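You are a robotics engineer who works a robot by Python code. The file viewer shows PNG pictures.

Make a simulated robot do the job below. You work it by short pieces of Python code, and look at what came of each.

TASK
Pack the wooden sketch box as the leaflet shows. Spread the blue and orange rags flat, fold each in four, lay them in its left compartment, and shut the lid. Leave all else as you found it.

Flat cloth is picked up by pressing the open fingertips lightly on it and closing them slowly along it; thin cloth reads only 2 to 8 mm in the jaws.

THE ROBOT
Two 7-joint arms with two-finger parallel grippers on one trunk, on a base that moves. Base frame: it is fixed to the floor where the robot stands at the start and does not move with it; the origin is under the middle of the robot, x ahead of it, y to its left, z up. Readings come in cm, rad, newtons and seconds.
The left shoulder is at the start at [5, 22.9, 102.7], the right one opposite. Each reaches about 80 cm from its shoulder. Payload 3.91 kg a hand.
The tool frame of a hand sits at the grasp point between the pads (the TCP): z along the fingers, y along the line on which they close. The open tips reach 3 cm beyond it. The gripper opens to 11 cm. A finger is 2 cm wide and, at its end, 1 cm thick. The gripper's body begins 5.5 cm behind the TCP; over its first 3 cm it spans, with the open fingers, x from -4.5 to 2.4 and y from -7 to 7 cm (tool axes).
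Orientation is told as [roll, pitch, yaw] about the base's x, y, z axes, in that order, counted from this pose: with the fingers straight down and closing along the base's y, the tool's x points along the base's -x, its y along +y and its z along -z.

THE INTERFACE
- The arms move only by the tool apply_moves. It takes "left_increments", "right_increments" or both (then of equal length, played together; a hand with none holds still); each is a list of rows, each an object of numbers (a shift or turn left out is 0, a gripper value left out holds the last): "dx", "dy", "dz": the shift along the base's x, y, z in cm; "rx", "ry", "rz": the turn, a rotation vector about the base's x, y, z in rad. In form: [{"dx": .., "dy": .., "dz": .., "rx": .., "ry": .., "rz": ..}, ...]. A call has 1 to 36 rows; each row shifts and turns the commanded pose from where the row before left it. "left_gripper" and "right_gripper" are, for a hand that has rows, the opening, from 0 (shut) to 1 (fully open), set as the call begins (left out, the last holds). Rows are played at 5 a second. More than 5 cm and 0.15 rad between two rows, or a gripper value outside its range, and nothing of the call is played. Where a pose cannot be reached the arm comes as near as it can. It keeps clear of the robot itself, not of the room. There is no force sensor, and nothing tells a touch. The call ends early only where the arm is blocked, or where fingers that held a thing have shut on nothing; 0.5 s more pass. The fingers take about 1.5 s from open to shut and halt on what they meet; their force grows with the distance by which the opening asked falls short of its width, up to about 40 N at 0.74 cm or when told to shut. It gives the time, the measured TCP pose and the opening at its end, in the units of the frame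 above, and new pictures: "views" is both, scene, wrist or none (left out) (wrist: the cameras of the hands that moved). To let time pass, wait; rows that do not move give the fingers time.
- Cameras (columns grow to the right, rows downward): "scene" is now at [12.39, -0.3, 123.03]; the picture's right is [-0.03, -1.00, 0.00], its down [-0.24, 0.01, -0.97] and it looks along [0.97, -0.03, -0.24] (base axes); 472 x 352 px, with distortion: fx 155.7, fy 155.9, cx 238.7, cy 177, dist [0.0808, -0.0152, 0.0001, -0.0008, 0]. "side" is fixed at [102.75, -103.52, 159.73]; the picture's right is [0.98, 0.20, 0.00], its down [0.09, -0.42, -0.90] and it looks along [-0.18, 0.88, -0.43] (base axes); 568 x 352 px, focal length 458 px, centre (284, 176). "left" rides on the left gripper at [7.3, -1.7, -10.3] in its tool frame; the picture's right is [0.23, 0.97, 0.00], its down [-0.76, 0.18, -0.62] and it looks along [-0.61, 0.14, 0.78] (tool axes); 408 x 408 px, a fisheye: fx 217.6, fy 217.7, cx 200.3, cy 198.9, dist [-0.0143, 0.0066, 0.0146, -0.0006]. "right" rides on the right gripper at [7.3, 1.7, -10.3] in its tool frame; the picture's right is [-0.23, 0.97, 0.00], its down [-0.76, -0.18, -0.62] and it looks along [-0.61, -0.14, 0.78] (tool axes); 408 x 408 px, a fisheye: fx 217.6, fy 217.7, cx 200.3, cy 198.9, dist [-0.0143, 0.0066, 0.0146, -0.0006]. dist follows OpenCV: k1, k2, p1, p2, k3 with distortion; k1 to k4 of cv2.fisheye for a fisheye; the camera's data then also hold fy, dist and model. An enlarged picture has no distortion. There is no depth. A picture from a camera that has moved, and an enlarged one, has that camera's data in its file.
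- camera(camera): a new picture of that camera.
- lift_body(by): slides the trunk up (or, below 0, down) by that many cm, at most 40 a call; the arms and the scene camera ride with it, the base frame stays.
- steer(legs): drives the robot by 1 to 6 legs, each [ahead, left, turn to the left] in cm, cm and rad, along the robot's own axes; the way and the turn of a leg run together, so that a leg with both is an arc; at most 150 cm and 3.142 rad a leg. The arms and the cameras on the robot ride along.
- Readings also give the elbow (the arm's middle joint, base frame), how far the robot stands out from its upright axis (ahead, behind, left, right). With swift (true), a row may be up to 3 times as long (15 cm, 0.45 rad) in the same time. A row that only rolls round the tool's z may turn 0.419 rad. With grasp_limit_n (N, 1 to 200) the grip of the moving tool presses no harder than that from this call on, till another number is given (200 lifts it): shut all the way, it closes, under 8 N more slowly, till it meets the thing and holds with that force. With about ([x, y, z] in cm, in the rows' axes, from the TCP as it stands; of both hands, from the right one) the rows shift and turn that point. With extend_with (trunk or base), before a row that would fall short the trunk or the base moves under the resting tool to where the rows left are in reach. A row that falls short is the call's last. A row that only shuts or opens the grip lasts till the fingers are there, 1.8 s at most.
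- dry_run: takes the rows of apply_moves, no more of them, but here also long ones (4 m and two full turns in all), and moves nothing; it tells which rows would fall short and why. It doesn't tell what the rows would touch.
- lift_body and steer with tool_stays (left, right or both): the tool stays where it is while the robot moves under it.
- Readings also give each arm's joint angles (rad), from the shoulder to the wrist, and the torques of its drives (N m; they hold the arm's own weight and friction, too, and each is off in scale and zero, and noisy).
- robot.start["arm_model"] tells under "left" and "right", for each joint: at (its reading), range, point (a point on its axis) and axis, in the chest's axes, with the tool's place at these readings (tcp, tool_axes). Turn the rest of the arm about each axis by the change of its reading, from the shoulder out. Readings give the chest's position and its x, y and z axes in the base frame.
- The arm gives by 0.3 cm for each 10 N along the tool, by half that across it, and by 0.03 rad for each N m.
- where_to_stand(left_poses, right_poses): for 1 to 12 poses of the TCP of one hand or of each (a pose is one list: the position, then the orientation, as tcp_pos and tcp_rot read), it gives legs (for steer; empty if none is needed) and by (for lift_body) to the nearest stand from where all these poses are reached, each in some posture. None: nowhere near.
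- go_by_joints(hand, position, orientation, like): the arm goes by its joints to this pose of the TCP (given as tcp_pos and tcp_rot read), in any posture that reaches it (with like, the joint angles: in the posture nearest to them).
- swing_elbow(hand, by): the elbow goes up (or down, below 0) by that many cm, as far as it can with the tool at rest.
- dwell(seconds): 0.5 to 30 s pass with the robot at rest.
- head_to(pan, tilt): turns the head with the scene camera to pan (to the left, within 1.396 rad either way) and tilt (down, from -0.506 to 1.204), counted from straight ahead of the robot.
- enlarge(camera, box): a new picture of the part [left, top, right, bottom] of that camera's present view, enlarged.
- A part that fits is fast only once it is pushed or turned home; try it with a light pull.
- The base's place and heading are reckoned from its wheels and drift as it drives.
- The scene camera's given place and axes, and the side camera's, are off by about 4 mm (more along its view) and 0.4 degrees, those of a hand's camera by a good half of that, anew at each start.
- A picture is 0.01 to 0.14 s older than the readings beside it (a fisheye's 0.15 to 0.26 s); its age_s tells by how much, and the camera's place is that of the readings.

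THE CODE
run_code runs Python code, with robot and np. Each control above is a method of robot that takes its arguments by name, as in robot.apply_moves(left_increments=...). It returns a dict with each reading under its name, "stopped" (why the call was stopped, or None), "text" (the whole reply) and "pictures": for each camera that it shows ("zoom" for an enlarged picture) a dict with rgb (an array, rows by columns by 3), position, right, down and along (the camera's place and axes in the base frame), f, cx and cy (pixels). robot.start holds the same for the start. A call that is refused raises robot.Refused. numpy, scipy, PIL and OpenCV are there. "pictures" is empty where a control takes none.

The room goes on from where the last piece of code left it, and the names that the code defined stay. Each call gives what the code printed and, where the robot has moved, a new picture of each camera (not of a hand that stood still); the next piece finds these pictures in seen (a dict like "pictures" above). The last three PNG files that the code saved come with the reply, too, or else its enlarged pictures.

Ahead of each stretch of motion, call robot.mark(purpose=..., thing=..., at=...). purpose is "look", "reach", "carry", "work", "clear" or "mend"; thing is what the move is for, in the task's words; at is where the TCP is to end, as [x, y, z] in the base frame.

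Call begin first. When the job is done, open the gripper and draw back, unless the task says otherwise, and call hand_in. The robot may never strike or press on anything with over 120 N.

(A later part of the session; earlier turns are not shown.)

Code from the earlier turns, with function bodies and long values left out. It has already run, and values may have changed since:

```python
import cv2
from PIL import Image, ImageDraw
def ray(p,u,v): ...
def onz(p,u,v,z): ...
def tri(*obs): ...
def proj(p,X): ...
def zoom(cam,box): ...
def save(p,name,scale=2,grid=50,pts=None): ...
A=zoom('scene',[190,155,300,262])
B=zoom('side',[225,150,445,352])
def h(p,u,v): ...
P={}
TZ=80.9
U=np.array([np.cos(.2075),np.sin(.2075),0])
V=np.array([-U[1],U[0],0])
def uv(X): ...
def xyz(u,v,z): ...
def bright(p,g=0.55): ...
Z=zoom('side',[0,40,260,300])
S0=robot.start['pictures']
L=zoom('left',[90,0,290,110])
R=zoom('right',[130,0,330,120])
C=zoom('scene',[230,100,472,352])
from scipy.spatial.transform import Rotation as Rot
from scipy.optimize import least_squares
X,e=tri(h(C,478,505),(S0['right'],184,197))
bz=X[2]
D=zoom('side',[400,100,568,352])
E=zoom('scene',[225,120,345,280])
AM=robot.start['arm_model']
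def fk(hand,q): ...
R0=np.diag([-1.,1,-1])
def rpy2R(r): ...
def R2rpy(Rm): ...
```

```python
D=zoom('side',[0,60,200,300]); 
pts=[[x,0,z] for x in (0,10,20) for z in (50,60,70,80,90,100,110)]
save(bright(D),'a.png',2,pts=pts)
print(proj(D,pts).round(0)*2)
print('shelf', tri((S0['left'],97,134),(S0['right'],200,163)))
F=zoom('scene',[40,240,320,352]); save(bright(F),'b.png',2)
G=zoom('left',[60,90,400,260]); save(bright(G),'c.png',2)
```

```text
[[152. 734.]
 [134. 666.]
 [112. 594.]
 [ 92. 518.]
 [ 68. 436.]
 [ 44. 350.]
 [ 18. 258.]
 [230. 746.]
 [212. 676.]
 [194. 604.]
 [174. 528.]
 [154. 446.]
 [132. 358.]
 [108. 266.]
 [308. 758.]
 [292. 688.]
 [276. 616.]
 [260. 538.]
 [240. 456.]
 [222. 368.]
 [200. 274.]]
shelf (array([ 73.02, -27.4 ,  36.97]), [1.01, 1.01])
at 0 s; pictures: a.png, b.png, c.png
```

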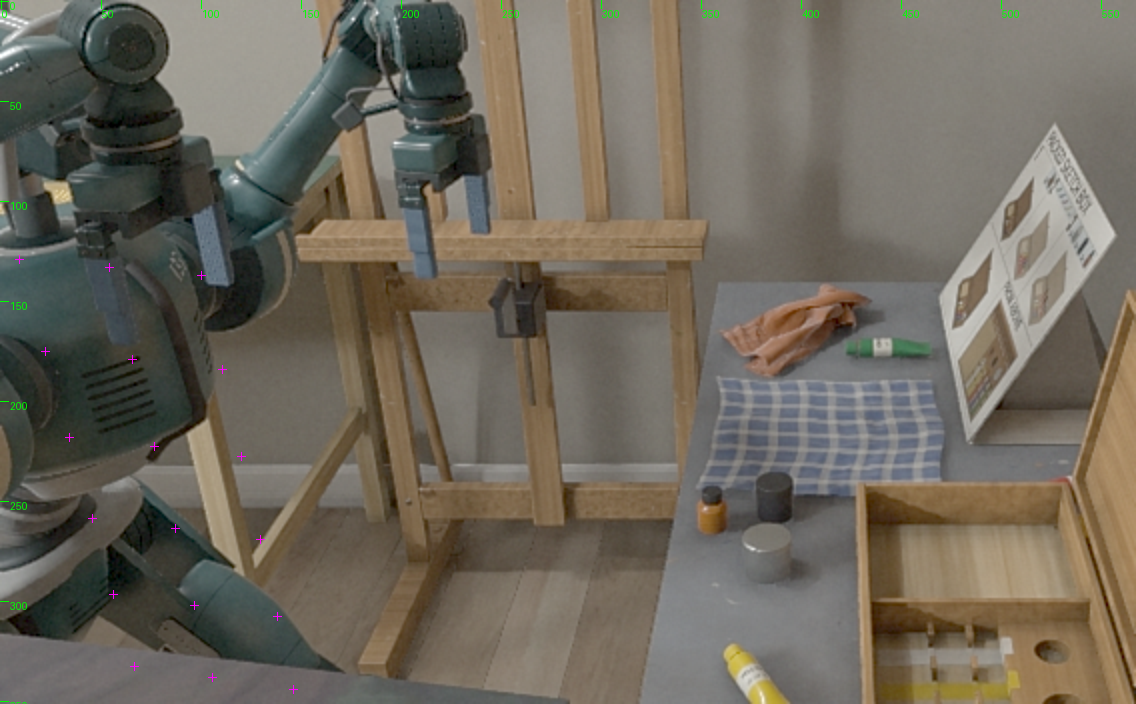

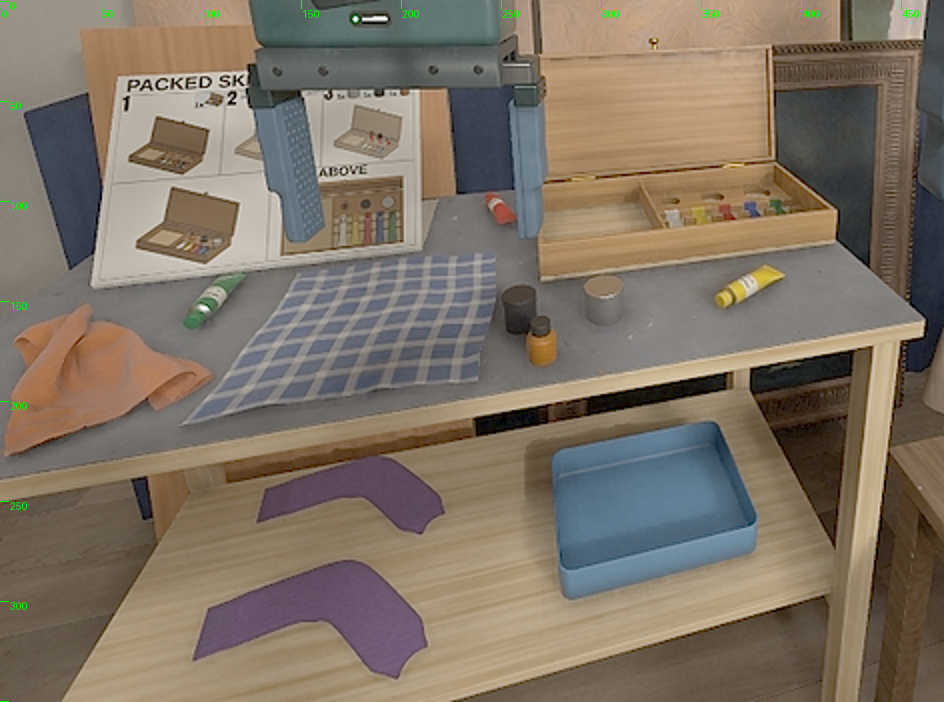

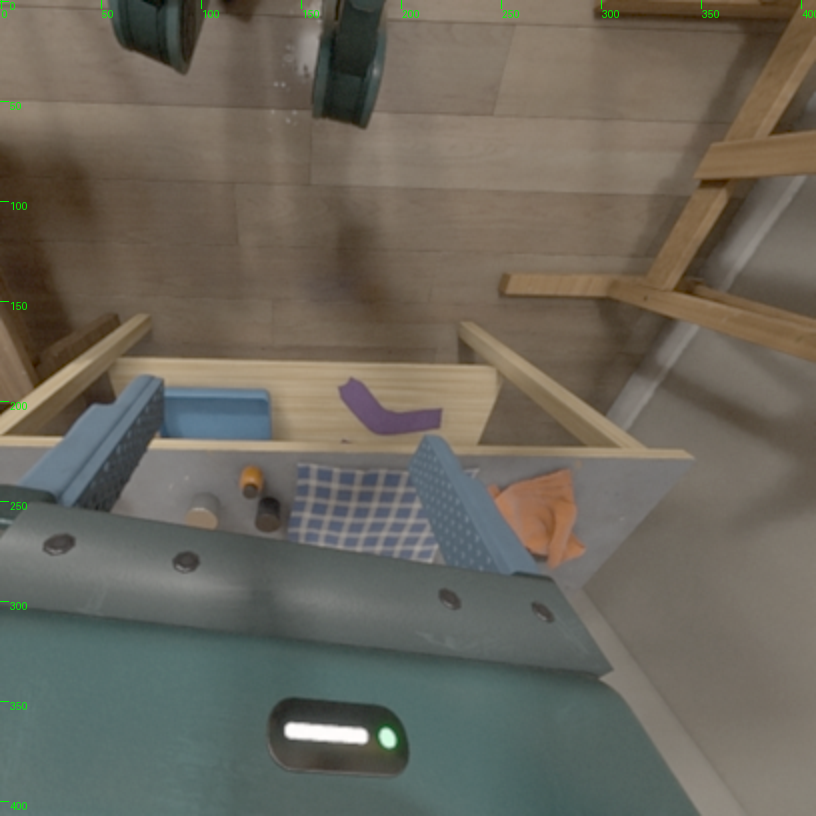

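```python
sd=S0['side']; sc=S0['scene']
# canvas edge plane from scene (picture C)
o,r1=ray(*h(C,683,420)); o,r2=ray(*h(C,712,190)); n=np.cross(r1,r2)
for px in [(194,299),(178,328)]:
    o2,r=ray(sd,*px); t=((o-o2)@n)/(r@n); X=o2+t*r; print(px,X.round(1),uv(X))
    print('  along', uv(onz(sd,0,278,X[2])))
print('easel foot',uv(onz(*h(G,503,285),3)), uv(onz(*h(G,650,288),5)))
print('easel tray', tri(h(G,612,292),h(D,706,250)), uv(tri(h(G,612,292),h(D,706,250))[0]))
print('shelf', [uv(onz(*h(G,u,v),37)) for u,v in [(112,358),(497,367)]], uv(onz(*h(F,830,595),37)),uv(onz(*h(F,455,700),37)))
for z in (33,37,41): print(z,uv(onz(*h(G,300,362),z)),uv(onz(*h(F,640,647),z)))
print('legs',uv(onz(*h(G,143,314),0)),uv(onz(*h(G,467,322),0)))
```

```text
(194, 299) [ 88.2 -73.3 131.8] [ 71.24 -89.94 131.8 ]
  along [ 52.06 -86.85 131.8 ]
(178, 328) [ 84.9 -70.7 125.2] [ 68.48 -86.69 125.23]
  along [ 45.67 -78.47 125.23]
easel foot [53.76 65.47  3.  ] [ 53.06 108.21   5.  ]
easel tray (array([43.69, 44.49, 91.49]), [12.85, 12.85]) [51.92 34.53 91.49]
shelf [array([ 66.5 , -41.54,  37.  ]), array([66.1 , 53.42, 37.  ])] [ 64.39 -40.25  37.  ] [64.6   9.62 37.  ]
33 [67.71  4.68 33.  ] [ 67.07 -13.58  33.  ]
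37 [66.21  4.63 37.  ] [ 64.63 -13.1   37.  ]
41 [64.7   4.58 41.  ] [ 62.19 -12.62  41.  ]
legs [ 65.69 -46.56  -0.  ] [65.29 59.51  0.  ]
at 0 s; pictures: none, as the robot has not moved
```

```python
ST=dict(robot.start)
def upd(r):
    for k,v in r.items():
        if k not in('pictures','text'): ST[k]=v
    if r.get('stopped'): print('STOPPED:',r['stopped'])
    return r
def drive_to(xy,head,**kw):
    x,y,th=ST['robot x, y, heading']; d=np.array(xy[:2])-[x,y]; dth=head-th
    a=-(th+dth/2); k=1 if abs(dth)<1e-4 else (dth/2)/np.sin(dth/2)
    leg=[float(k*(np.cos(a)*d[0]-np.sin(a)*d[1])),float(k*(np.sin(a)*d[0]+np.cos(a)*d[1])),float(dth)]
    return upd(robot.steer(legs=[leg],**kw))
def show():
    for hd in('left','right'):
        print(hd,'uv',uv(ST[hd+'_tcp_pos']),'rot',ST[hd+'_tcp_rot'],'w',ST[hd+'_grip_width'],'q',ST[hd+'_joint angles'],'el',uv(ST[hd+'_elbow']))
    b=ST['robot x, y, heading']; print('base',uv([b[0],b[1],ST['chest position'][2]]),round(b[2]-.2075,3),'t',ST['time_s'])
tgt=xyz(42,-21,0)
robot.mark(purpose='reach',thing='paint tubes',at=list(map(float,xyz(82,-9,130))))
upd(robot.lift_body(by=17))
r=drive_to(tgt,.2075); print(r['text'])
r=upd(robot.head_to(pan=0.1,tilt=0.9))
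show()
```

```text
STOPPED: stopped in leg 1: the robot was blocked (the scanner: something stands in the base's way); the commanded pose is now the measured one
time_s: 9.7
left_tcp_pos: [79.55, 7.95, 129.01]
left_tcp_rot: [-0.005, -0.005, 0.185]
left_grip_width: 11.0
left_joint angles: [2.525, 0.485, -1.96, 1.562, -0.757, 1.703, -2.171]
left_joint torques: [9.76, -0.94, 3.85, -4.78, -0.2, -0.08, 0.09]
left_elbow: [57.61, 27.9, 142.29]
right_tcp_pos: [75.48, -22.8, 134.81]
right_tcp_rot: [0.002, 0.005, 0.182]
right_grip_width: 11.0
right_joint angles: [2.787, 0.667, -1.958, 1.714, -0.597, 1.873, -2.133]
right_joint torques: [6.56, -2.57, 3.37, -4.46, -0.06, -0.03, 0.02]
right_elbow: [64.01, -48.51, 143.29]
trunk travel left (down, up): [-41.7, 8.6]
robot x, y, heading: [42.54, -11.51, 0.178]
stands out: [45.0, 30.0, 43.0, 48.0]
chest position: [42.41, -11.17, 119.69]
chest axes: [[0.9838, 0.1793, 0.0], [-0.1793, 0.9838, 0.0], [0.0, 0.0, 1.0]]
head pan, tilt: [-0.031, 0.246]
stopped in leg 1: the robot was blocked (the scanner: something stands in the base's way); the commanded pose is now the measured one
left uv [ 79.48  -8.61 129.01] rot [-0.005, -0.005, 0.185] w 11.0 q [2.525, 0.485, -1.96, 1.562, -0.757, 1.703, -2.171] el [ 62.12  15.43 142.29]
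right uv [ 69.16 -37.86 134.81] rot [0.002, 0.005, 0.182] w 11.0 q [2.787, 0.667, -1.958, 1.714, -0.597, 1.873, -2.133] el [ 52.64 -60.66 143.29]
base [ 39.26 -20.03 119.69] -0.029 t 11.1
at 11 s; pictures: scene, right, left, side
```

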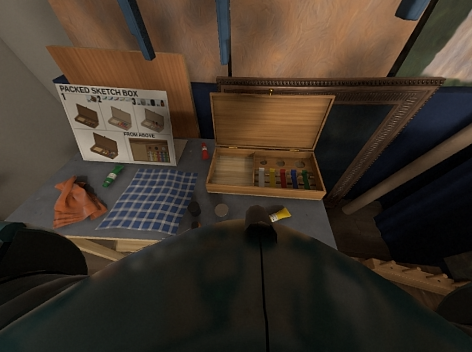

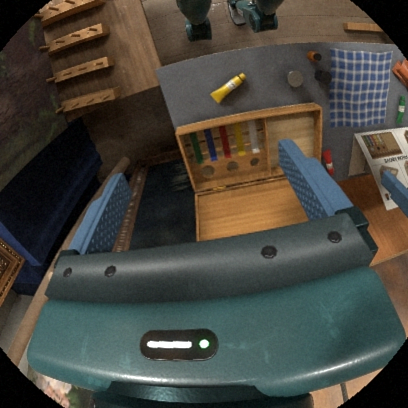

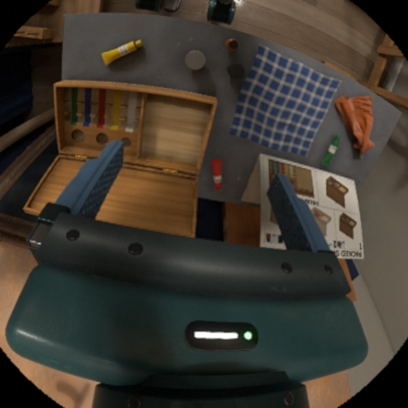

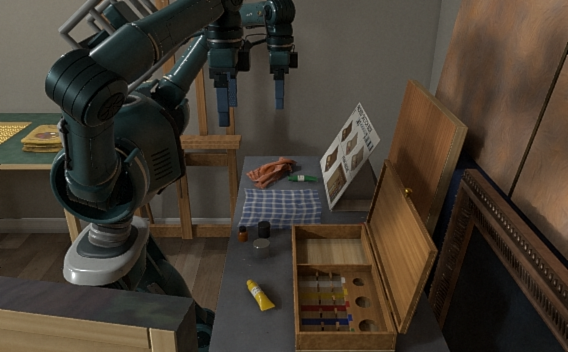

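```python
S1=dict(seen)
D=zoom('side',[40,180,300,352]); save(bright(D),'a.png',2)
print(tri((S1['left'],172,5),(S1['right'],200,38)),tri((S1['left'],220,20),(S1['right'],265,29)))
Lf=zoom('scene',[52,80,180,170]); save(Lf,'b.png',2)
G=zoom('right',[130,0,330,120]); save(bright(G),'c.png',2)
```

```text
(array([ 55.94, -21.14,  14.49]), [2.54, 2.54]) (array([56.32,  5.86, 44.86]), [0.58, 0.58])
at 11 s; pictures: a.png, b.png, c.png
```

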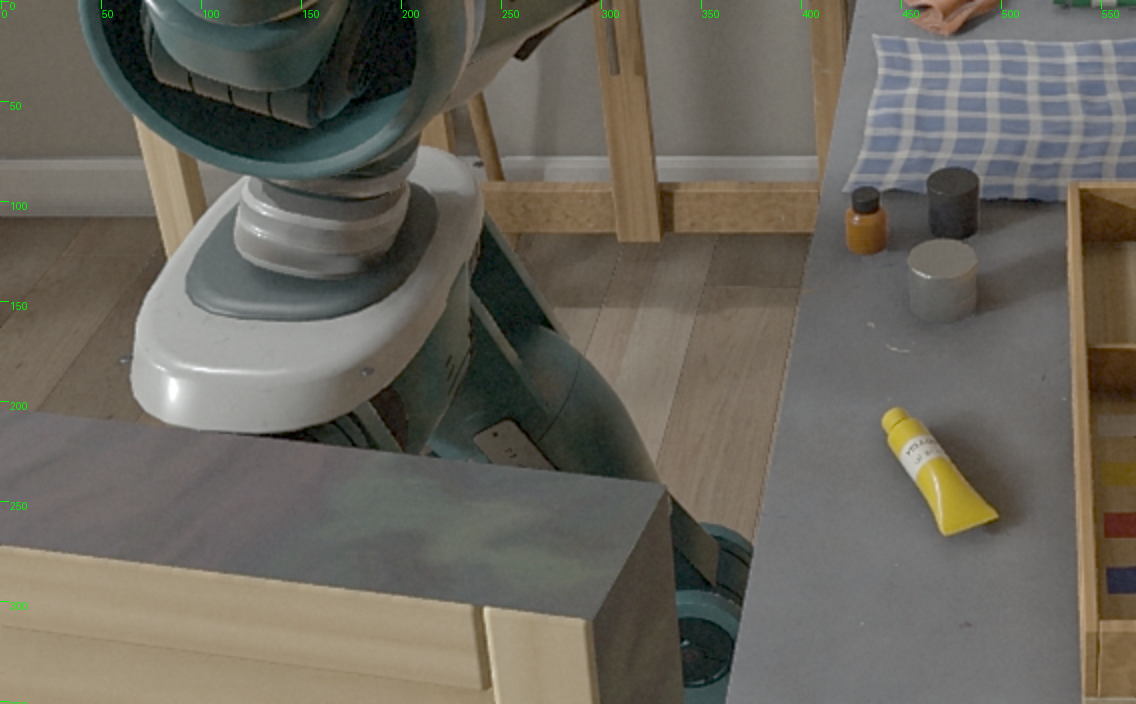

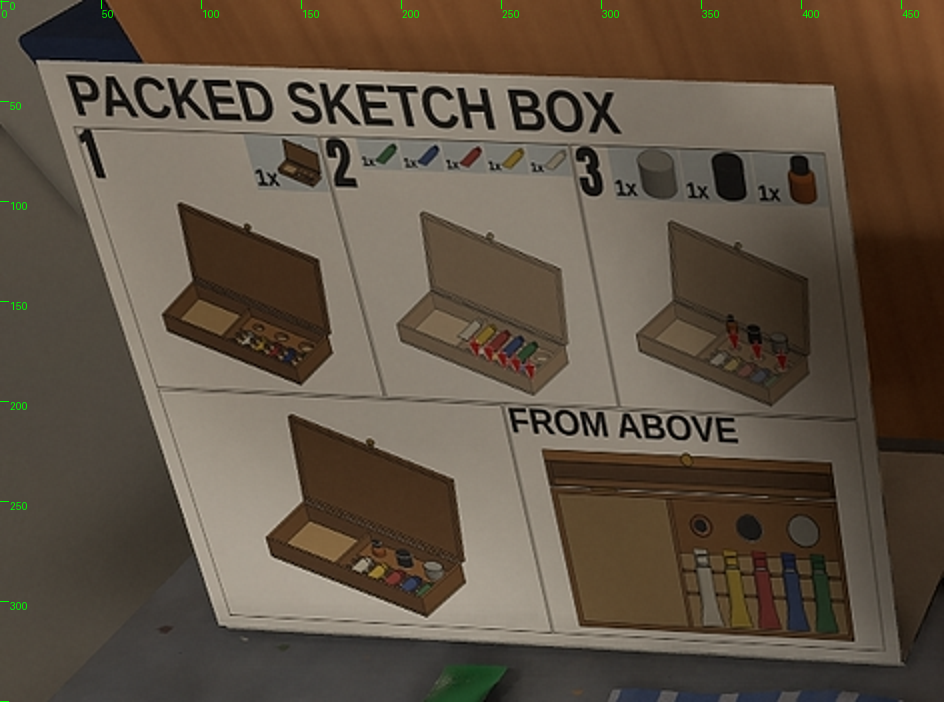

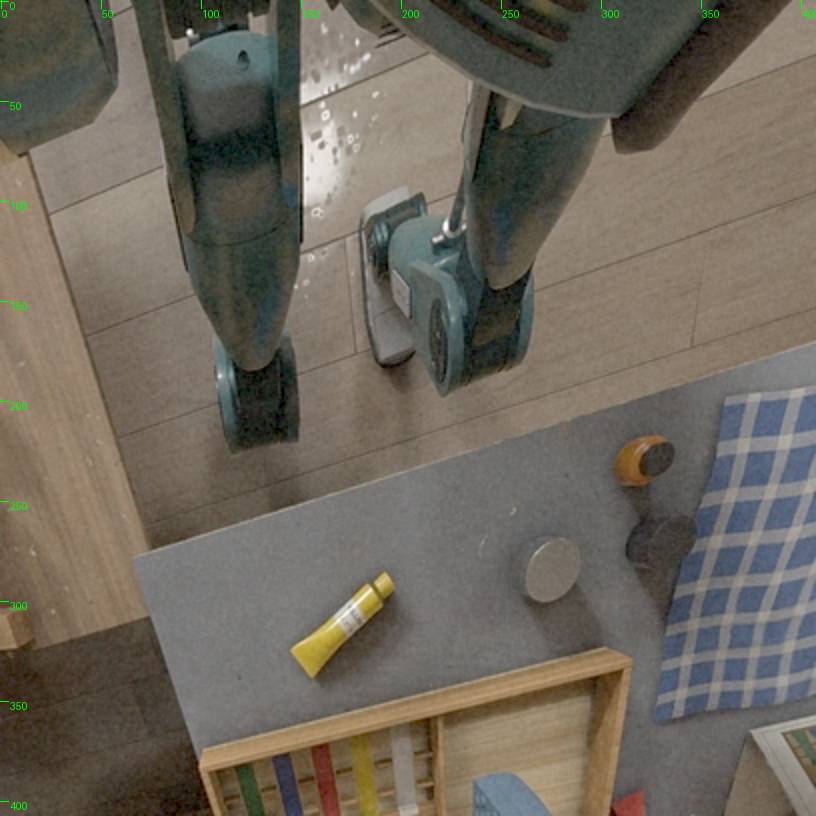

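```python
A=zoom('scene',[195,130,335,235]); save(bright(A,.7),'a.png',2)
B=zoom('left',[45,60,225,200]); save(bright(B,.7),'b.png',2.2)
C=zoom('right',[168,95,290,200]); save(bright(C,.7),'c.png',2.2)
```

```text
at 11 s; pictures: a.png, b.png, c.png
```

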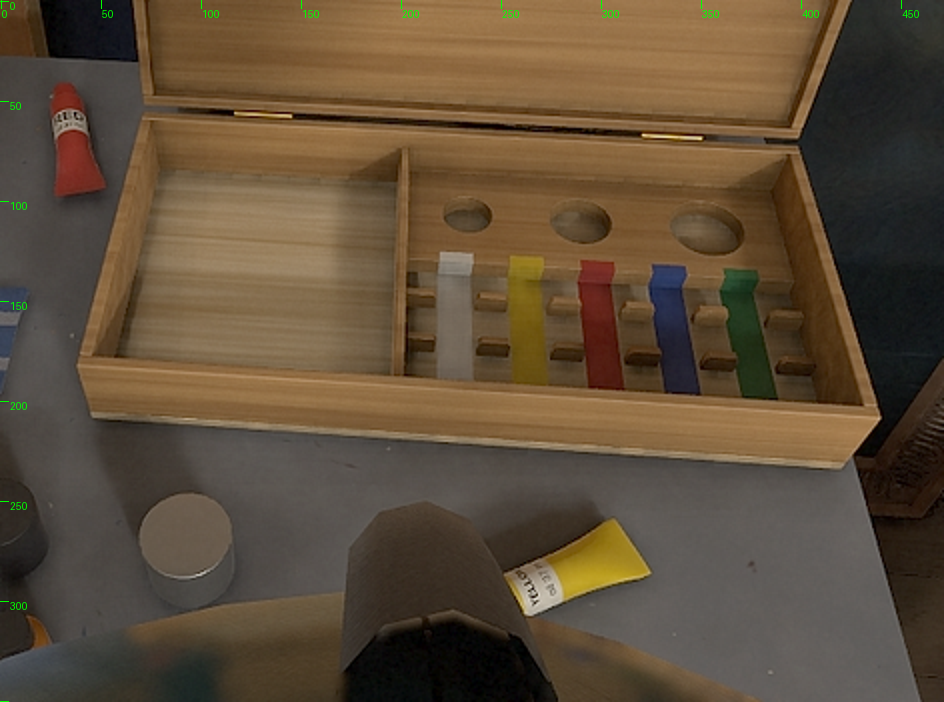

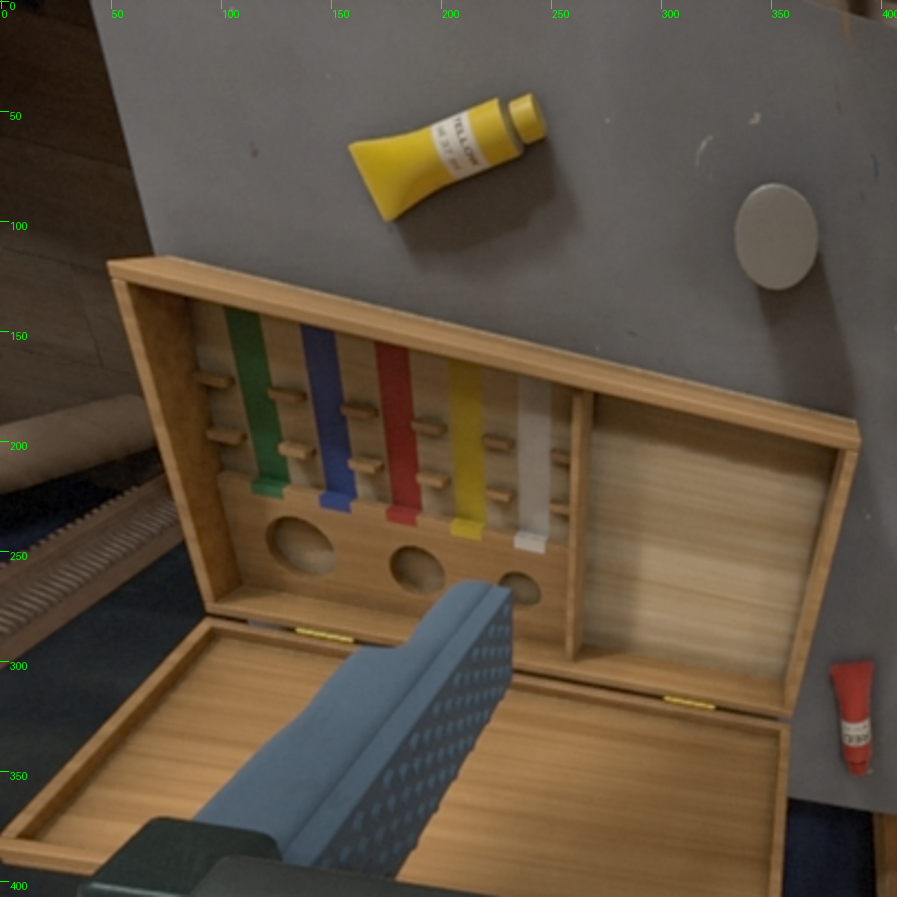

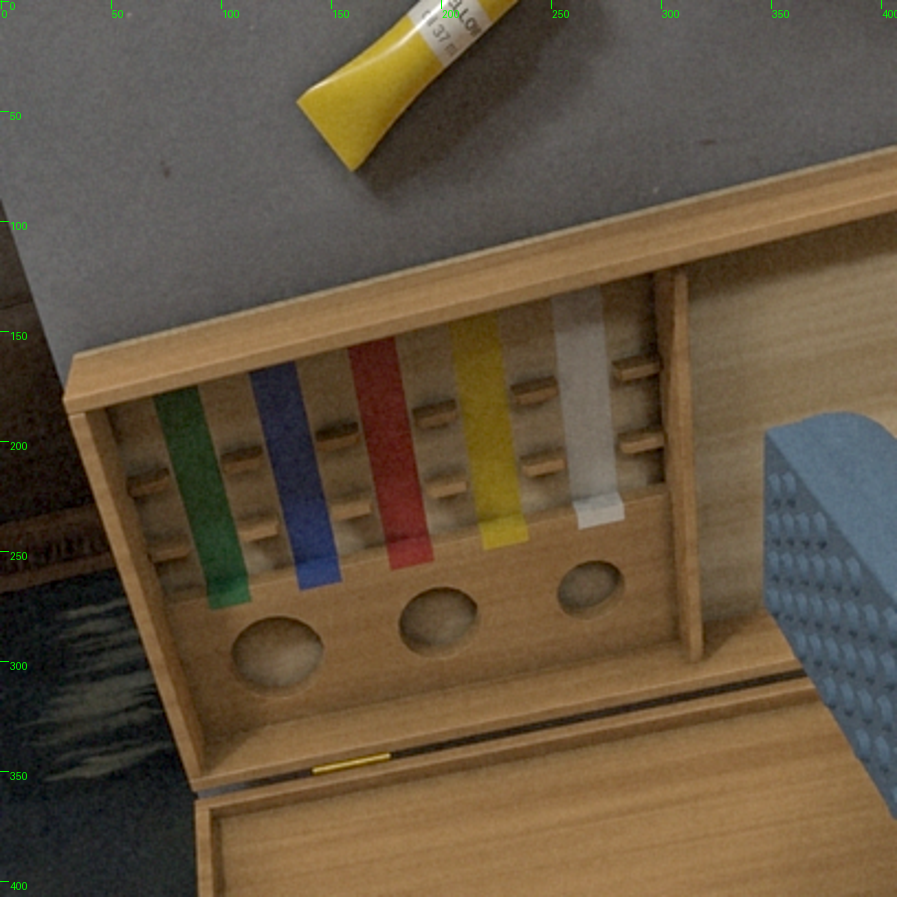

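```python
def g(p,u,v,s=2.2): return (p,(u+.5)/s-.5,(v+.5)/s-.5)
def T(*o):
    X,e=tri(*o); return uv(X),e
print('fl',T(h(A,78,366),g(B,861,441)))
print('fr',T(h(A,880,417),g(B,107,263),g(C,63,399)))
print('br',T(h(A,799,146),g(B,207,612),g(C,193,791)))
print('bl',T(h(A,143,114),g(B,792,717)))
print('h1',T(h(A,467,214),g(C,590,589)))
print('h2',T(h(A,581,220),g(B,417,570),g(C,438,622)))
print('h3',T(h(A,707,227),g(B,301,546),g(C,277,657)))
for n,a,b,c in [('white',(457,253),(530,552),(601,524)),('yellow',(527,257),(466,538),(506,546)),('red',(597,261),(402,524),(412,566)),('blue',(668,265),(335,511),(321,586)),('green',(740,269),(267,496),(230,605))]:
    print(n,T(h(A,*a),g(B,*b),g(C,*c)))
print('yt1',T(h(A,614,519),g(B,389,220),g(C,352,171)),'yt2',T(h(A,651,572),g(B,349,147),g(C,297,102)))
print('red tail',T(h(A,56,194),g(B,873,662)),T(h(A,105,187),g(B,831,665)),'cap',T(h(A,63,85),g(B,860,773)))
def ortho(p,z,u0,u1,v0,v1,s=24,name=None,gam=.7,step=2,marks=None):
    us=u1-np.arange(int((u1-u0)*s))/s; vs=v1-np.arange(int((v1-v0)*s))/s
    UU,VV=np.meshgrid(us,vs,indexing='ij')
    X=UU[...,None]*U+VV[...,None]*V+np.array([0,0,z])
    px=proj(p,X.reshape(-1,3)).reshape(len(us),len(vs),2).astype(np.float32)
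    im=cv2.remap(bright(p,gam)['rgb'],px[...,0],px[...,1],cv2.INTER_CUBIC)
    raw=im.copy()
    if name:
        I=Image.fromarray(im); d=ImageDraw.Draw(I)
        for u in range(int(np.ceil(u0)),int(u1)+1):
            if u%step==0:
                d.text((2,(u1-u)*s-5),str(u),fill=(0,255,0))
                for v in range(int(np.ceil(v0)),int(v1)+1):
                    if v%step==0: x,y=(v1-v)*s,(u1-u)*s; d.ellipse([x-1,y-1,x+1,y+1],fill=(0,255,255))
        for v in range(int(np.ceil(v0)),int(v1)+1):
            if v%step==0: d.text(((v1-v)*s-8,2),str(v),fill=(0,255,0))
        for m in (marks or []):
            x,y=(v1-m[1])*s,(u1-m[0])*s; d.line([(x-5,y),(x+5,y)],fill=(255,0,255)); d.line([(x,y-5),(x,y+5)],fill=(255,0,255))
        I.save(name)
    return raw
SD=zoom('side',[285,255,400,345])
ortho(A,82.9,80,106,-50,-19,s=30,name='a.png');ortho(C,82.9,80,106,-50,-19,s=30,name='b.png');ortho(SD,82.9,80,106,-50,-19,s=30,name='c.png');
```

```text
fl (array([83.76, -3.85, 85.44]), [0.11, 0.11])
fr (array([ 82.82, -48.48,  86.09]), [0.38, 0.5, 0.78])
br (array([104.78, -48.86,  85.84]), [0.22, 0.55, 0.73])
bl (array([105.8 ,  -3.93,  85.17]), [0.05, 0.05])
h1 (array([ 98.72, -26.86,  83.78]), [0.36, 0.36])
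h2 (array([ 99.83, -34.52,  82.63]), [0.27, 0.43, 0.69])
h3 (array([ 99.74, -42.91,  82.65]), [0.32, 0.39, 0.69])
white (array([ 96.62, -26.04,  82.36]), [0.16, 0.52, 0.67])
yellow (array([ 96.51, -30.67,  82.46]), [0.16, 0.49, 0.63])
red (array([ 96.46, -35.29,  82.42]), [0.23, 0.46, 0.67])
blue (array([ 96.4 , -39.91,  82.5 ]), [0.24, 0.52, 0.71])
green (array([ 96.29, -44.54,  82.55]), [0.31, 0.51, 0.75])
yt1 (array([ 78.04, -34.49,  81.51]), [0.3, 0.39, 0.68]) yt2 (array([ 74.91, -36.14,  81.72]), [0.32, 0.47, 0.76])
red tail (array([101.47,   2.13,  81.15]), [0.13, 0.13]) (array([102.5 ,  -1.24,  81.07]), [0.06, 0.06]) cap (array([112.87,   3.99,  81.51]), [0.1, 0.1])
at 11 s; pictures: a.png, b.png, c.png
```

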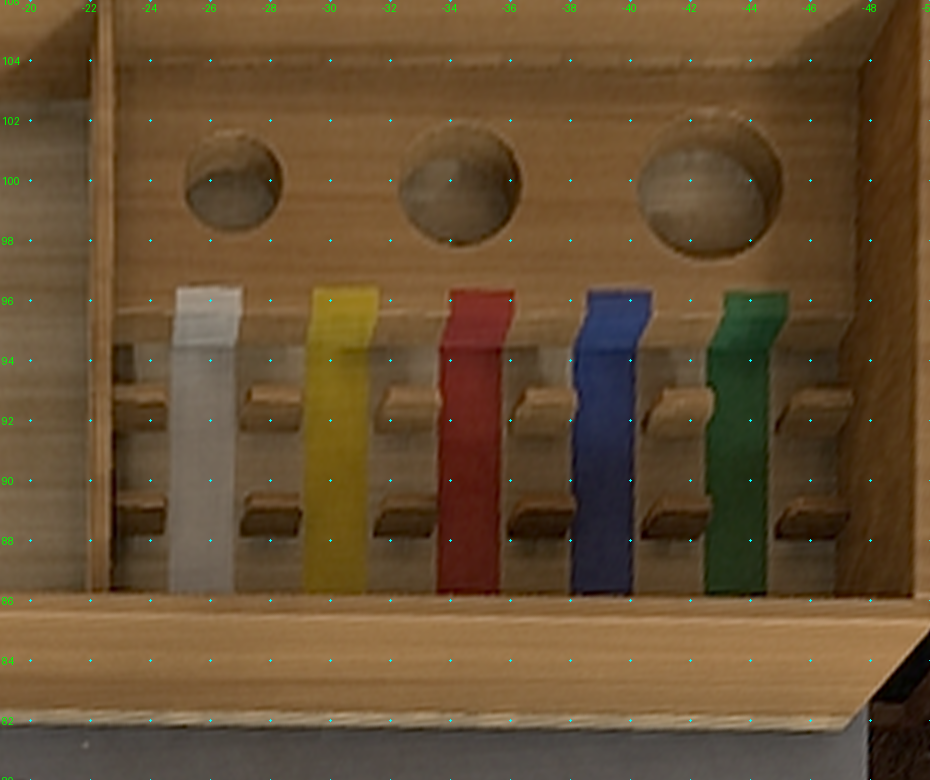

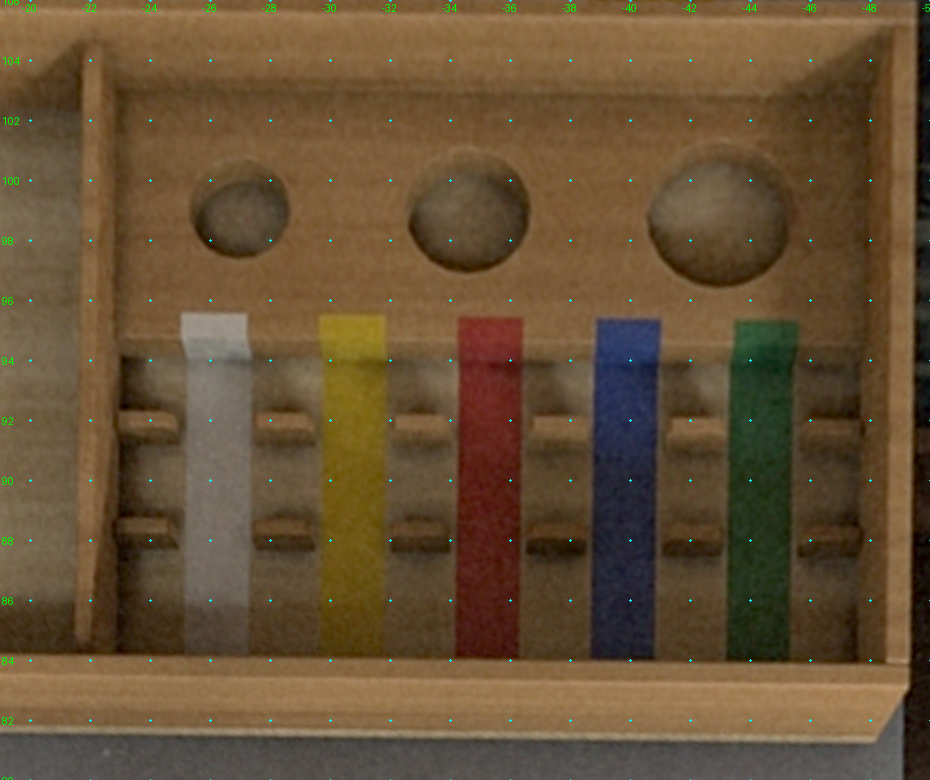

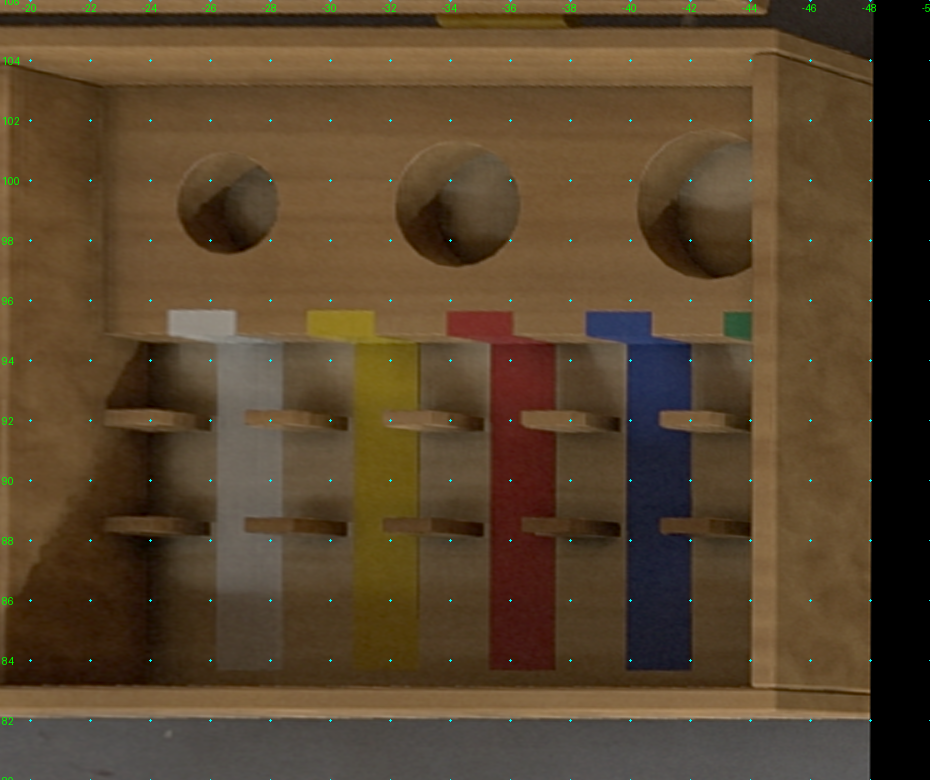

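```python
TH=.2075; DEG=np.pi/180
def poseR(p): return rpy2R([p[5]*DEG,p[4]*DEG,p[3]*DEG+TH])
def poseX(p): return xyz(*p[:3])
YAW={'left':0.,'right':0.}
def cur(hd):
    r=ST[hd+'_tcp_rot']; X=np.array(ST[hd+'_tcp_pos']); y=(r[2]-TH)/DEG
    y+=360*round((YAW[hd]-y)/360)
    return np.array([X@U,X@V,X[2],y,r[1]/DEG,r[0]/DEG])
def dense(p0,wps,rad):
    P=[np.array(p0,float)]+[np.array(w,float) for w in wps]; out=[P[0]]
    def line(a,b):
        for t in np.linspace(0,1,40)[1:]: out.append(a+(b-a)*t)
    for i in range(1,len(P)-1):
        l0=np.linalg.norm((P[i]-P[i-1])[:3]); l1=np.linalg.norm((P[i+1]-P[i])[:3])
        a=P[i]+(P[i-1]-P[i])*min(.5,rad/max(l0,1e-6)); b=P[i]+(P[i+1]-P[i])*min(.5,rad/max(l1,1e-6))
        line(out[-1],a)
        for t in np.linspace(0,1,20)[1:]: out.append((1-t)**2*a+2*t*(1-t)*P[i]+t*t*b)
    line(out[-1],P[-1]); return np.array(out)
def cost(D,v,w):
    dl=np.linalg.norm(np.diff(D[:,:3],axis=0),axis=1)
    Rs=Rot.from_euler('xyz',np.c_[D[:,5],D[:,4],D[:,3]]*DEG); da=(Rs[1:]*Rs[:-1].inv()).magnitude()
    return np.r_[0,np.cumsum(np.maximum(dl/v,da/w)+1e-9)]
def prof(n):
    k=np.arange(n)+.5; wv=np.minimum(1,np.minimum(k,n-k)/2+.1); return np.r_[0,np.cumsum(wv)]/wv.sum(), wv.sum()
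def nrows(c):
    n=1
    while prof(n)[1]<c: n+=1
    return n
def sample(D,c,n):
    s=prof(n)[0]*c[-1]; return np.stack([np.interp(s,c,D[:,j]) for j in range(6)],1)
def torows(S):
    rows=[]
    for a,b in zip(S[:-1],S[1:]):
        d=poseX(b)-poseX(a); r=Rot.from_matrix(poseR(b)@poseR(a).T).as_rotvec()
        rows.append(dict(dx=float(d[0]),dy=float(d[1]),dz=float(d[2]),rx=float(r[0]),ry=float(r[1]),rz=float(r[2])))
    return rows
CMD={}
def mk(paths,v=4.2,w=.14,rad=5,fromcmd=False):
    Ds={hd:dense(CMD[hd] if fromcmd else cur(hd),p,rad) for hd,p in paths.items()}
    cs={hd:cost(D,v,w) for hd,D in Ds.items()}; n=max(nrows(c[-1]) for c in cs.values())
    return {hd:sample(Ds[hd],cs[hd],n) for hd in Ds}
def dry(left=None,right=None,**kw):
    S=mk({k:p for k,p in dict(left=left,right=right).items() if p is not None},**kw)
    a={}
    for hd,s in S.items():
        if len(s)>37: s=s[np.linspace(0,len(s)-1,37).round().astype(int)]
        a[hd+'_increments']=torows(s)
    r=robot.dry_run(**a); print(len(s)-1,'rows:',r['text']); return r
def play(S,lg=None,rg=None,**kw):
    n=len(next(iter(S.values())))-1; i=0
    while i<n:
        j=min(n,i+36); a={hd+'_increments':torows(s[i:j+1]) for hd,s in S.items()}
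        if i==0:
            if lg is not None: a['left_gripper']=float(lg/11)
            if rg is not None: a['right_gripper']=float(rg/11)
        r=upd(robot.apply_moves(**a,**kw))
        for hd,s in S.items(): CMD[hd]=s[j].copy(); YAW[hd]=s[j][3]
        err={hd:(cur(hd)-s[j]).round(2) for hd,s in S.items()}
        if r.get('stopped') or any(np.abs(e[:3]).max()>.6 for e in err.values()):
            print('ERR',err,r['text'][-400:]); return r
        i=j
    return r
def go(left=None,right=None,lg=None,rg=None,v=4.2,w=.14,rad=5,fromcmd=False,**kw):
    return play(mk({k:p for k,p in dict(left=left,right=right).items() if p is not None},v,w,rad,fromcmd),lg,rg,**kw)
def grip(lg=None,rg=None,n=1,**kw):
    a={}
    if lg is not None: a.update(left_increments=[dict(dx=0)]*n,left_gripper=float(lg/11))
    if rg is not None: a.update(right_increments=[dict(dx=0)]*n,right_gripper=float(rg/11))
    r=upd(robot.apply_moves(**a,**kw)); print('widths',ST['left_grip_width'],ST['right_grip_width']); return r
def mark(purpose,thing,p): robot.mark(purpose=purpose,thing=thing,at=[float(x) for x in poseX(p)])
def zoomat(cam,pt,half):
    p=robot.camera(camera=cam)['pictures'][cam]; H,W=p['rgb'].shape[:2]
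    c=proj(p,xyz(*pt))[0]; hy=half*H/W
    b=[max(0,c[0]-half),max(0,c[1]-hy),min(W,c[0]+half),min(H,c[1]+hy)]
    return zoom(cam,[int(round(x)) for x in b])
Gl=zoomat('left',(87,38.8,82),35); Yr=zoomat('right',(73,-30,82),35); Gs=zoomat('scene',(87,38.8,82),40)
ortho(Gl,82.1,76,100,28,50,s=30,name='a.png'); ortho(Gs,82.1,76,100,28,50,s=30,name='b.png'); ortho(Yr,82.1,64,84,-42,-20,s=30,name='c.png');
```

```text
at 11 s; pictures: a.png, b.png, c.png
```

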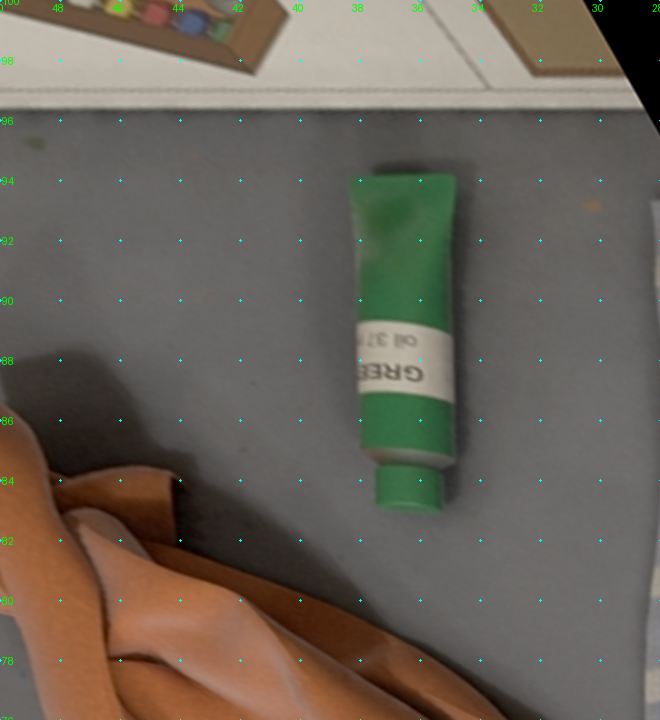

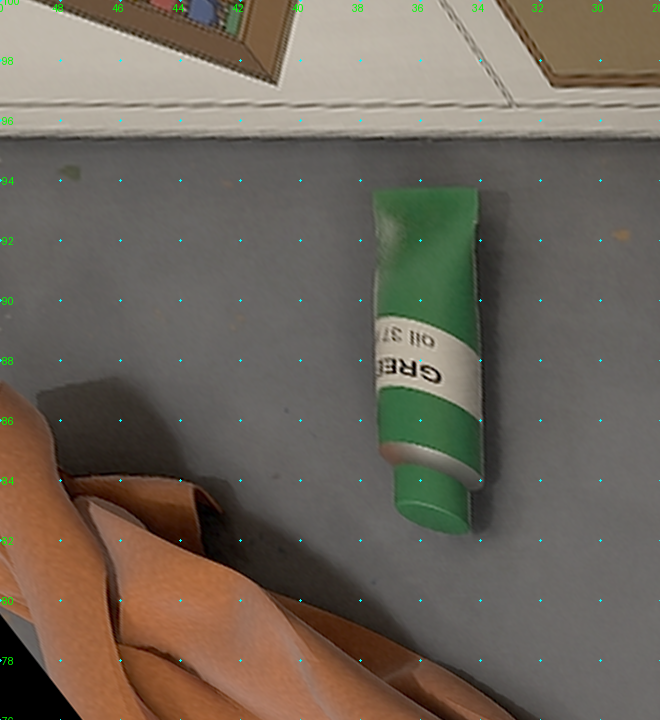

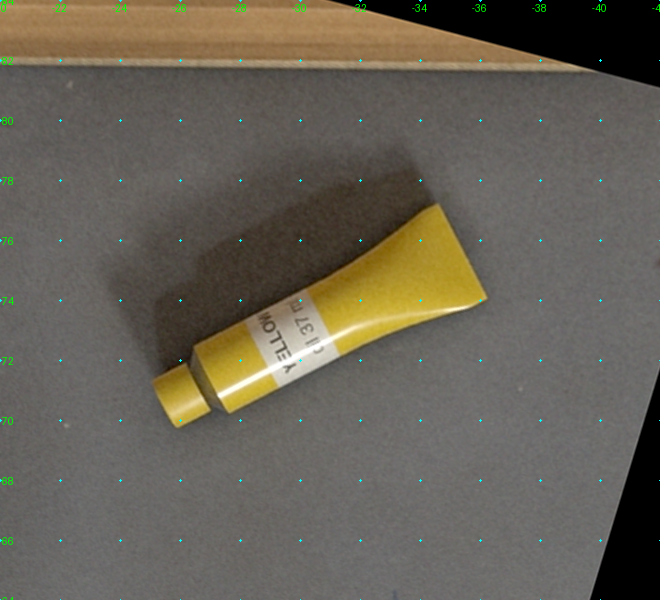

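```python
dry(right=[[72.5,-29.35,100,-63,0,0],[72.5,-29.35,84.5,-63,0,0],[72.5,-29.35,93,-63,0,0],[90.2,-30.6,93,-180,0,0],[90.2,-30.6,85,-180,0,0]])
dry(left=[[87.3,36.4,98,0,0,0],[87.3,36.4,84.5,0,0,0]])
dry(left=[[87.3,36.4,98,0,0,0],[87.3,36.4,84.5,0,0,0],[87,36,96,0,0,0],[80,-10,98,100,0,0],[90.2,-44.5,93,180,0,0],[90.2,-44.5,85,180,0,0]])
def ik(hd,p,base,q0=None,tries=12):
    # base=(u,v,z,heading deg)
    Rb=Rot.from_euler('z',TH+base[3]*DEG).as_matrix(); Xc=Rb.T@(poseX(p)-xyz(*base[:3])); Rc=Rb.T@poseR(p)
    lo,hi=np.array(AM[hd]['range']).T; best=None; rng=np.random.default_rng(0)
    for t in range(tries):
        q=np.array(q0 if q0 is not None else ST[hd+'_joint angles']) if t==0 else rng.uniform(lo,hi)
        q=np.clip(q,lo+.021,hi-.021)
        def f(x):
            X,Rm,_=fk(hd,x); return np.r_[X-Xc,20*Rot.from_matrix(Rm@Rc.T).as_rotvec(),.01*(x-q)]
        s=least_squares(f,q,bounds=(lo+.02,hi-.02)); e=np.linalg.norm(s.fun[:6])
        if best is None or e<best[0]-1e-3: best=(e,s.x)
        if e<.02: break
    X,Rm,pts=fk(hd,best[1]); W=(Rb@pts.T).T+xyz(*base[:3])
    return round(best[0],2),best[1].round(2),'elbow',uv(W[3]),'ext',round(np.linalg.norm(pts[5]-pts[1]),1)
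for hdg in (-15,-20,-25):
    print(hdg,ik('left',[90.2,-44.3,85,180,0,0],(39,-21,115,hdg)))
```

```text
30 rows: every row is in reach
18 rows: left hand would fall short: row 13, 14, 15 (row 13: joint 7 at its end (1 is at the shoulder); short by 3.1 cm and 0.0 rad; another posture of the arm reaches the last pose; with extend_with the robot looks for a place from which the rows are in reach)
36 rows: left hand would fall short: row 11, 12, 13, 14, 15, 33, 34, 35, 36 (row 11: joint 7 at its end (1 is at the shoulder); short by 3.3 cm and 0.0 rad; no clear posture reaches the last pose from here; it does with the base 7.1 cm ahead and -7.1 to the left and the trunk moved by -15.0; with extend_with the robot looks for a place from which the rows are in reach)
-15 (np.float64(0.08), array([ 1.36, -0.38, -1.57,  0.36,  1.42, -1.41, -2.13]), 'elbow', array([ 72.74, -20.2 , 109.02]), 'ext', np.float64(60.8))
-20 (np.float64(0.0), array([ 1.66, -0.31, -2.55,  0.67, -0.64,  1.1 ,  1.04]), 'elbow', array([ 75.33, -21.12, 116.09]), 'ext', np.float64(58.9))
-25 (np.float64(0.0), array([ 1.74, -0.18, -2.55,  0.87, -0.67,  1.01,  1.12]), 'elbow', array([ 77.7 , -21.14, 118.55]), 'ext', np.float64(57.0))
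at 11 s; pictures: scene, side
```

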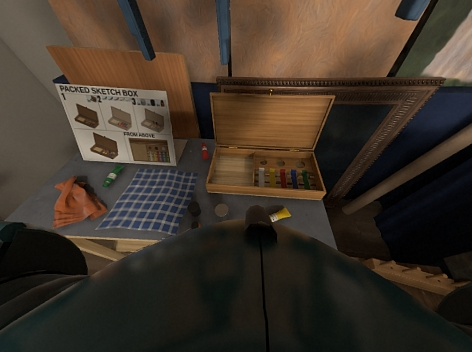

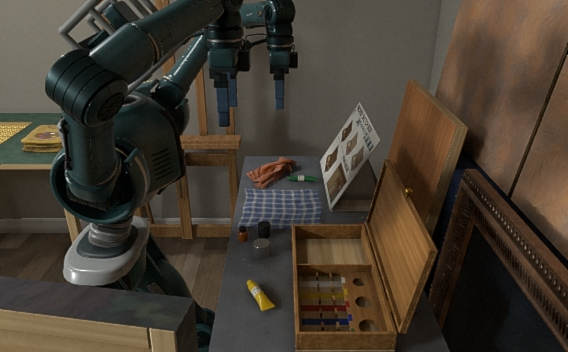

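```python
Lp=[[87,34,102,150,0,0],[87.3,36.4,89.5,180,0,0]]; Rp=[[72.5,-29.35,100,-63,0,0],[72.5,-29.35,89.5,-63,0,0]]
r=dry(left=Lp,right=Rp)
if 'every row' in r['text']:
    mark('reach','yellow and green paint tubes',Rp[-1])
    go(left=Lp,right=Rp,lg=6,rg=6); show()
    Gl=zoom('left',[110,40,330,260]); Yr=zoom('right',[70,40,290,260])
    ortho(Gl,82.1,78,98,26,46,s=30,name='a.png'); ortho(Yr,82.1,64,84,-42,-20,s=30,name='b.png')
    SD=zoom('side',[215,245,320,325]); save(bright(SD,.7),'c.png',1.6,pts=[poseX(cur('right'))+poseR(cur('right'))@np.array([a,b,3]) for a in(-1,1) for b in(-3,3)])
```

```text
25 rows: every row is in reach
left uv [87.31 36.33 89.51] rot [0.0, -0.003, -2.934] w 6.05 q [1.651, 1.134, -2.145, 1.023, -1.264, 1.173, -0.157] el [ 60.18  30.06 119.71]
right uv [ 72.5  -29.33  89.53] rot [-0.003, 0.0, -0.892] w 5.97 q [1.827, 0.393, -2.241, 2.101, -1.644, 0.963, -0.419] el [ 71.86 -53.85 125.81]
base [ 39.26 -20.03 119.62] -0.029 t 16.5
at 17 s; pictures: scene, right, left, side, a.png, b.png, c.png
```

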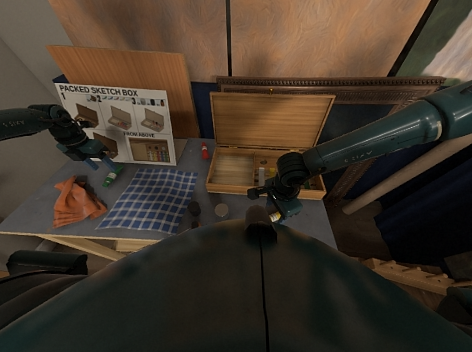

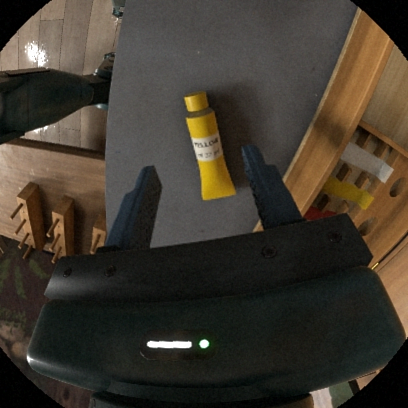

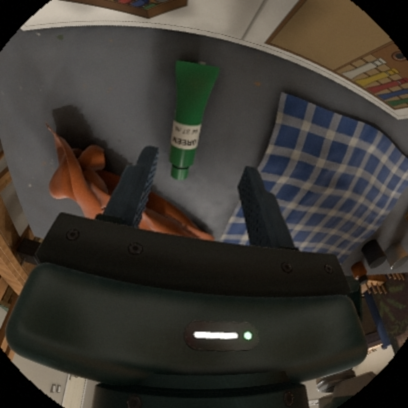

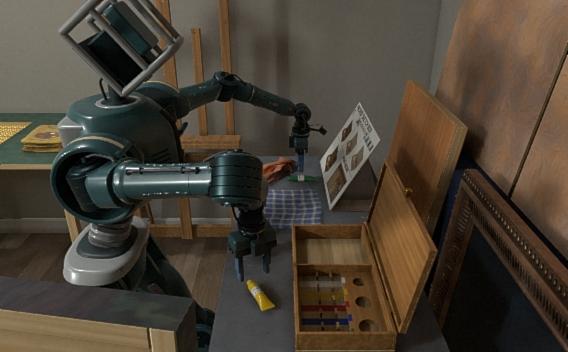

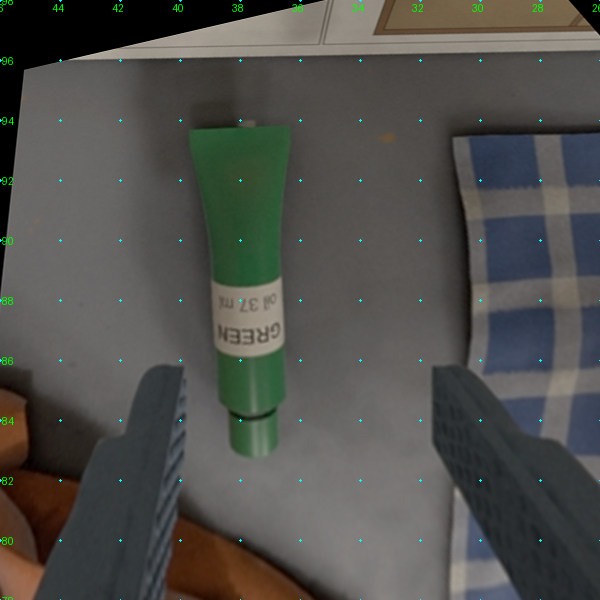

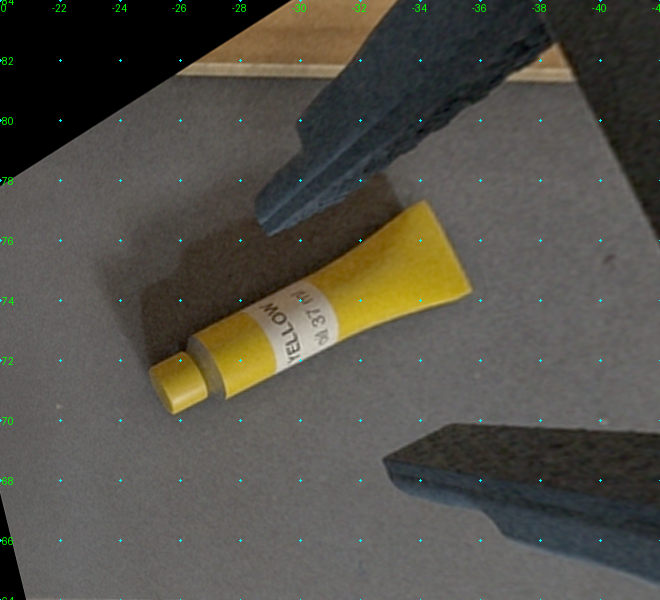

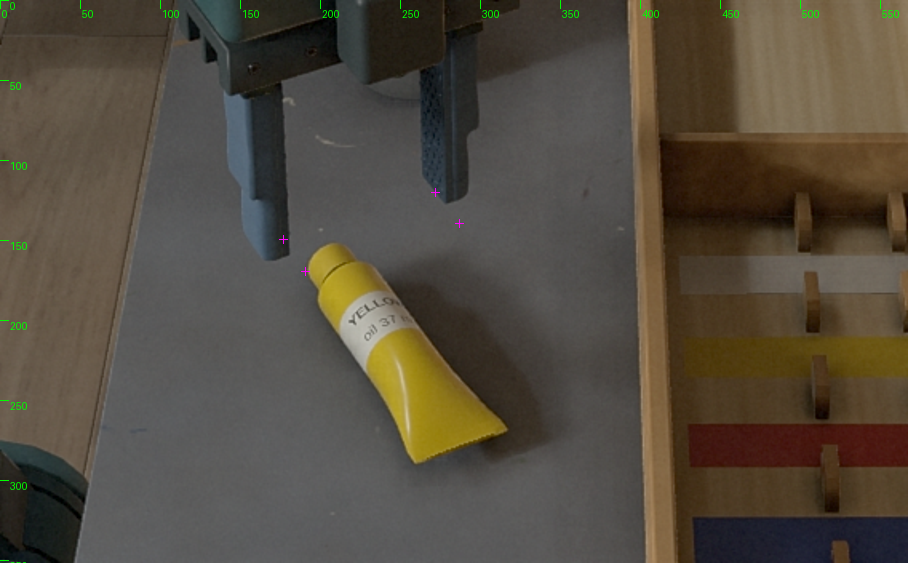

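```python
def tips(hd,w=None,xs=(-1,1),zs=(3,)):
    p=cur(hd); w=ST[hd+'_grip_width'] if w is None else w
    return [poseX(p)+poseR(p)@np.array([a,b*w/2,z]) for a in xs for b in(-1,1) for z in zs]
Lz=zoom('left',[100,120,300,260]); Rz=zoom('right',[100,120,300,260])
save(bright(Lz,.5),'a.png',2.2,pts=tips('left',zs=(3,0,-3))); save(bright(Rz,.5),'b.png',2.2,pts=tips('right',zs=(3,0,-3)))
print(proj(Lz,tips('left'))*2.2,proj(Rz,tips('right'))*2.2,Lz['f'])
NL=robot.camera(camera='left')['pictures']['left']; NR=robot.camera(camera='right')['pictures']['right']
ortho(zoom('right',[280,60,408,260]),82.9,84,102,-40,-18,s=30,name='c.png');
```

```text
[[273.2263614  372.05767363]
 [596.77797089 435.29469844]
 [285.56772423 268.57537816]
 [634.83850321 342.9151575 ]] [[310.43172444 438.47998622]
 [629.97138253 375.29246444]
 [272.59382313 346.33504426]
 [617.47160169 272.05185334]] 390.0
at 17 s; pictures: a.png, b.png, c.png
```

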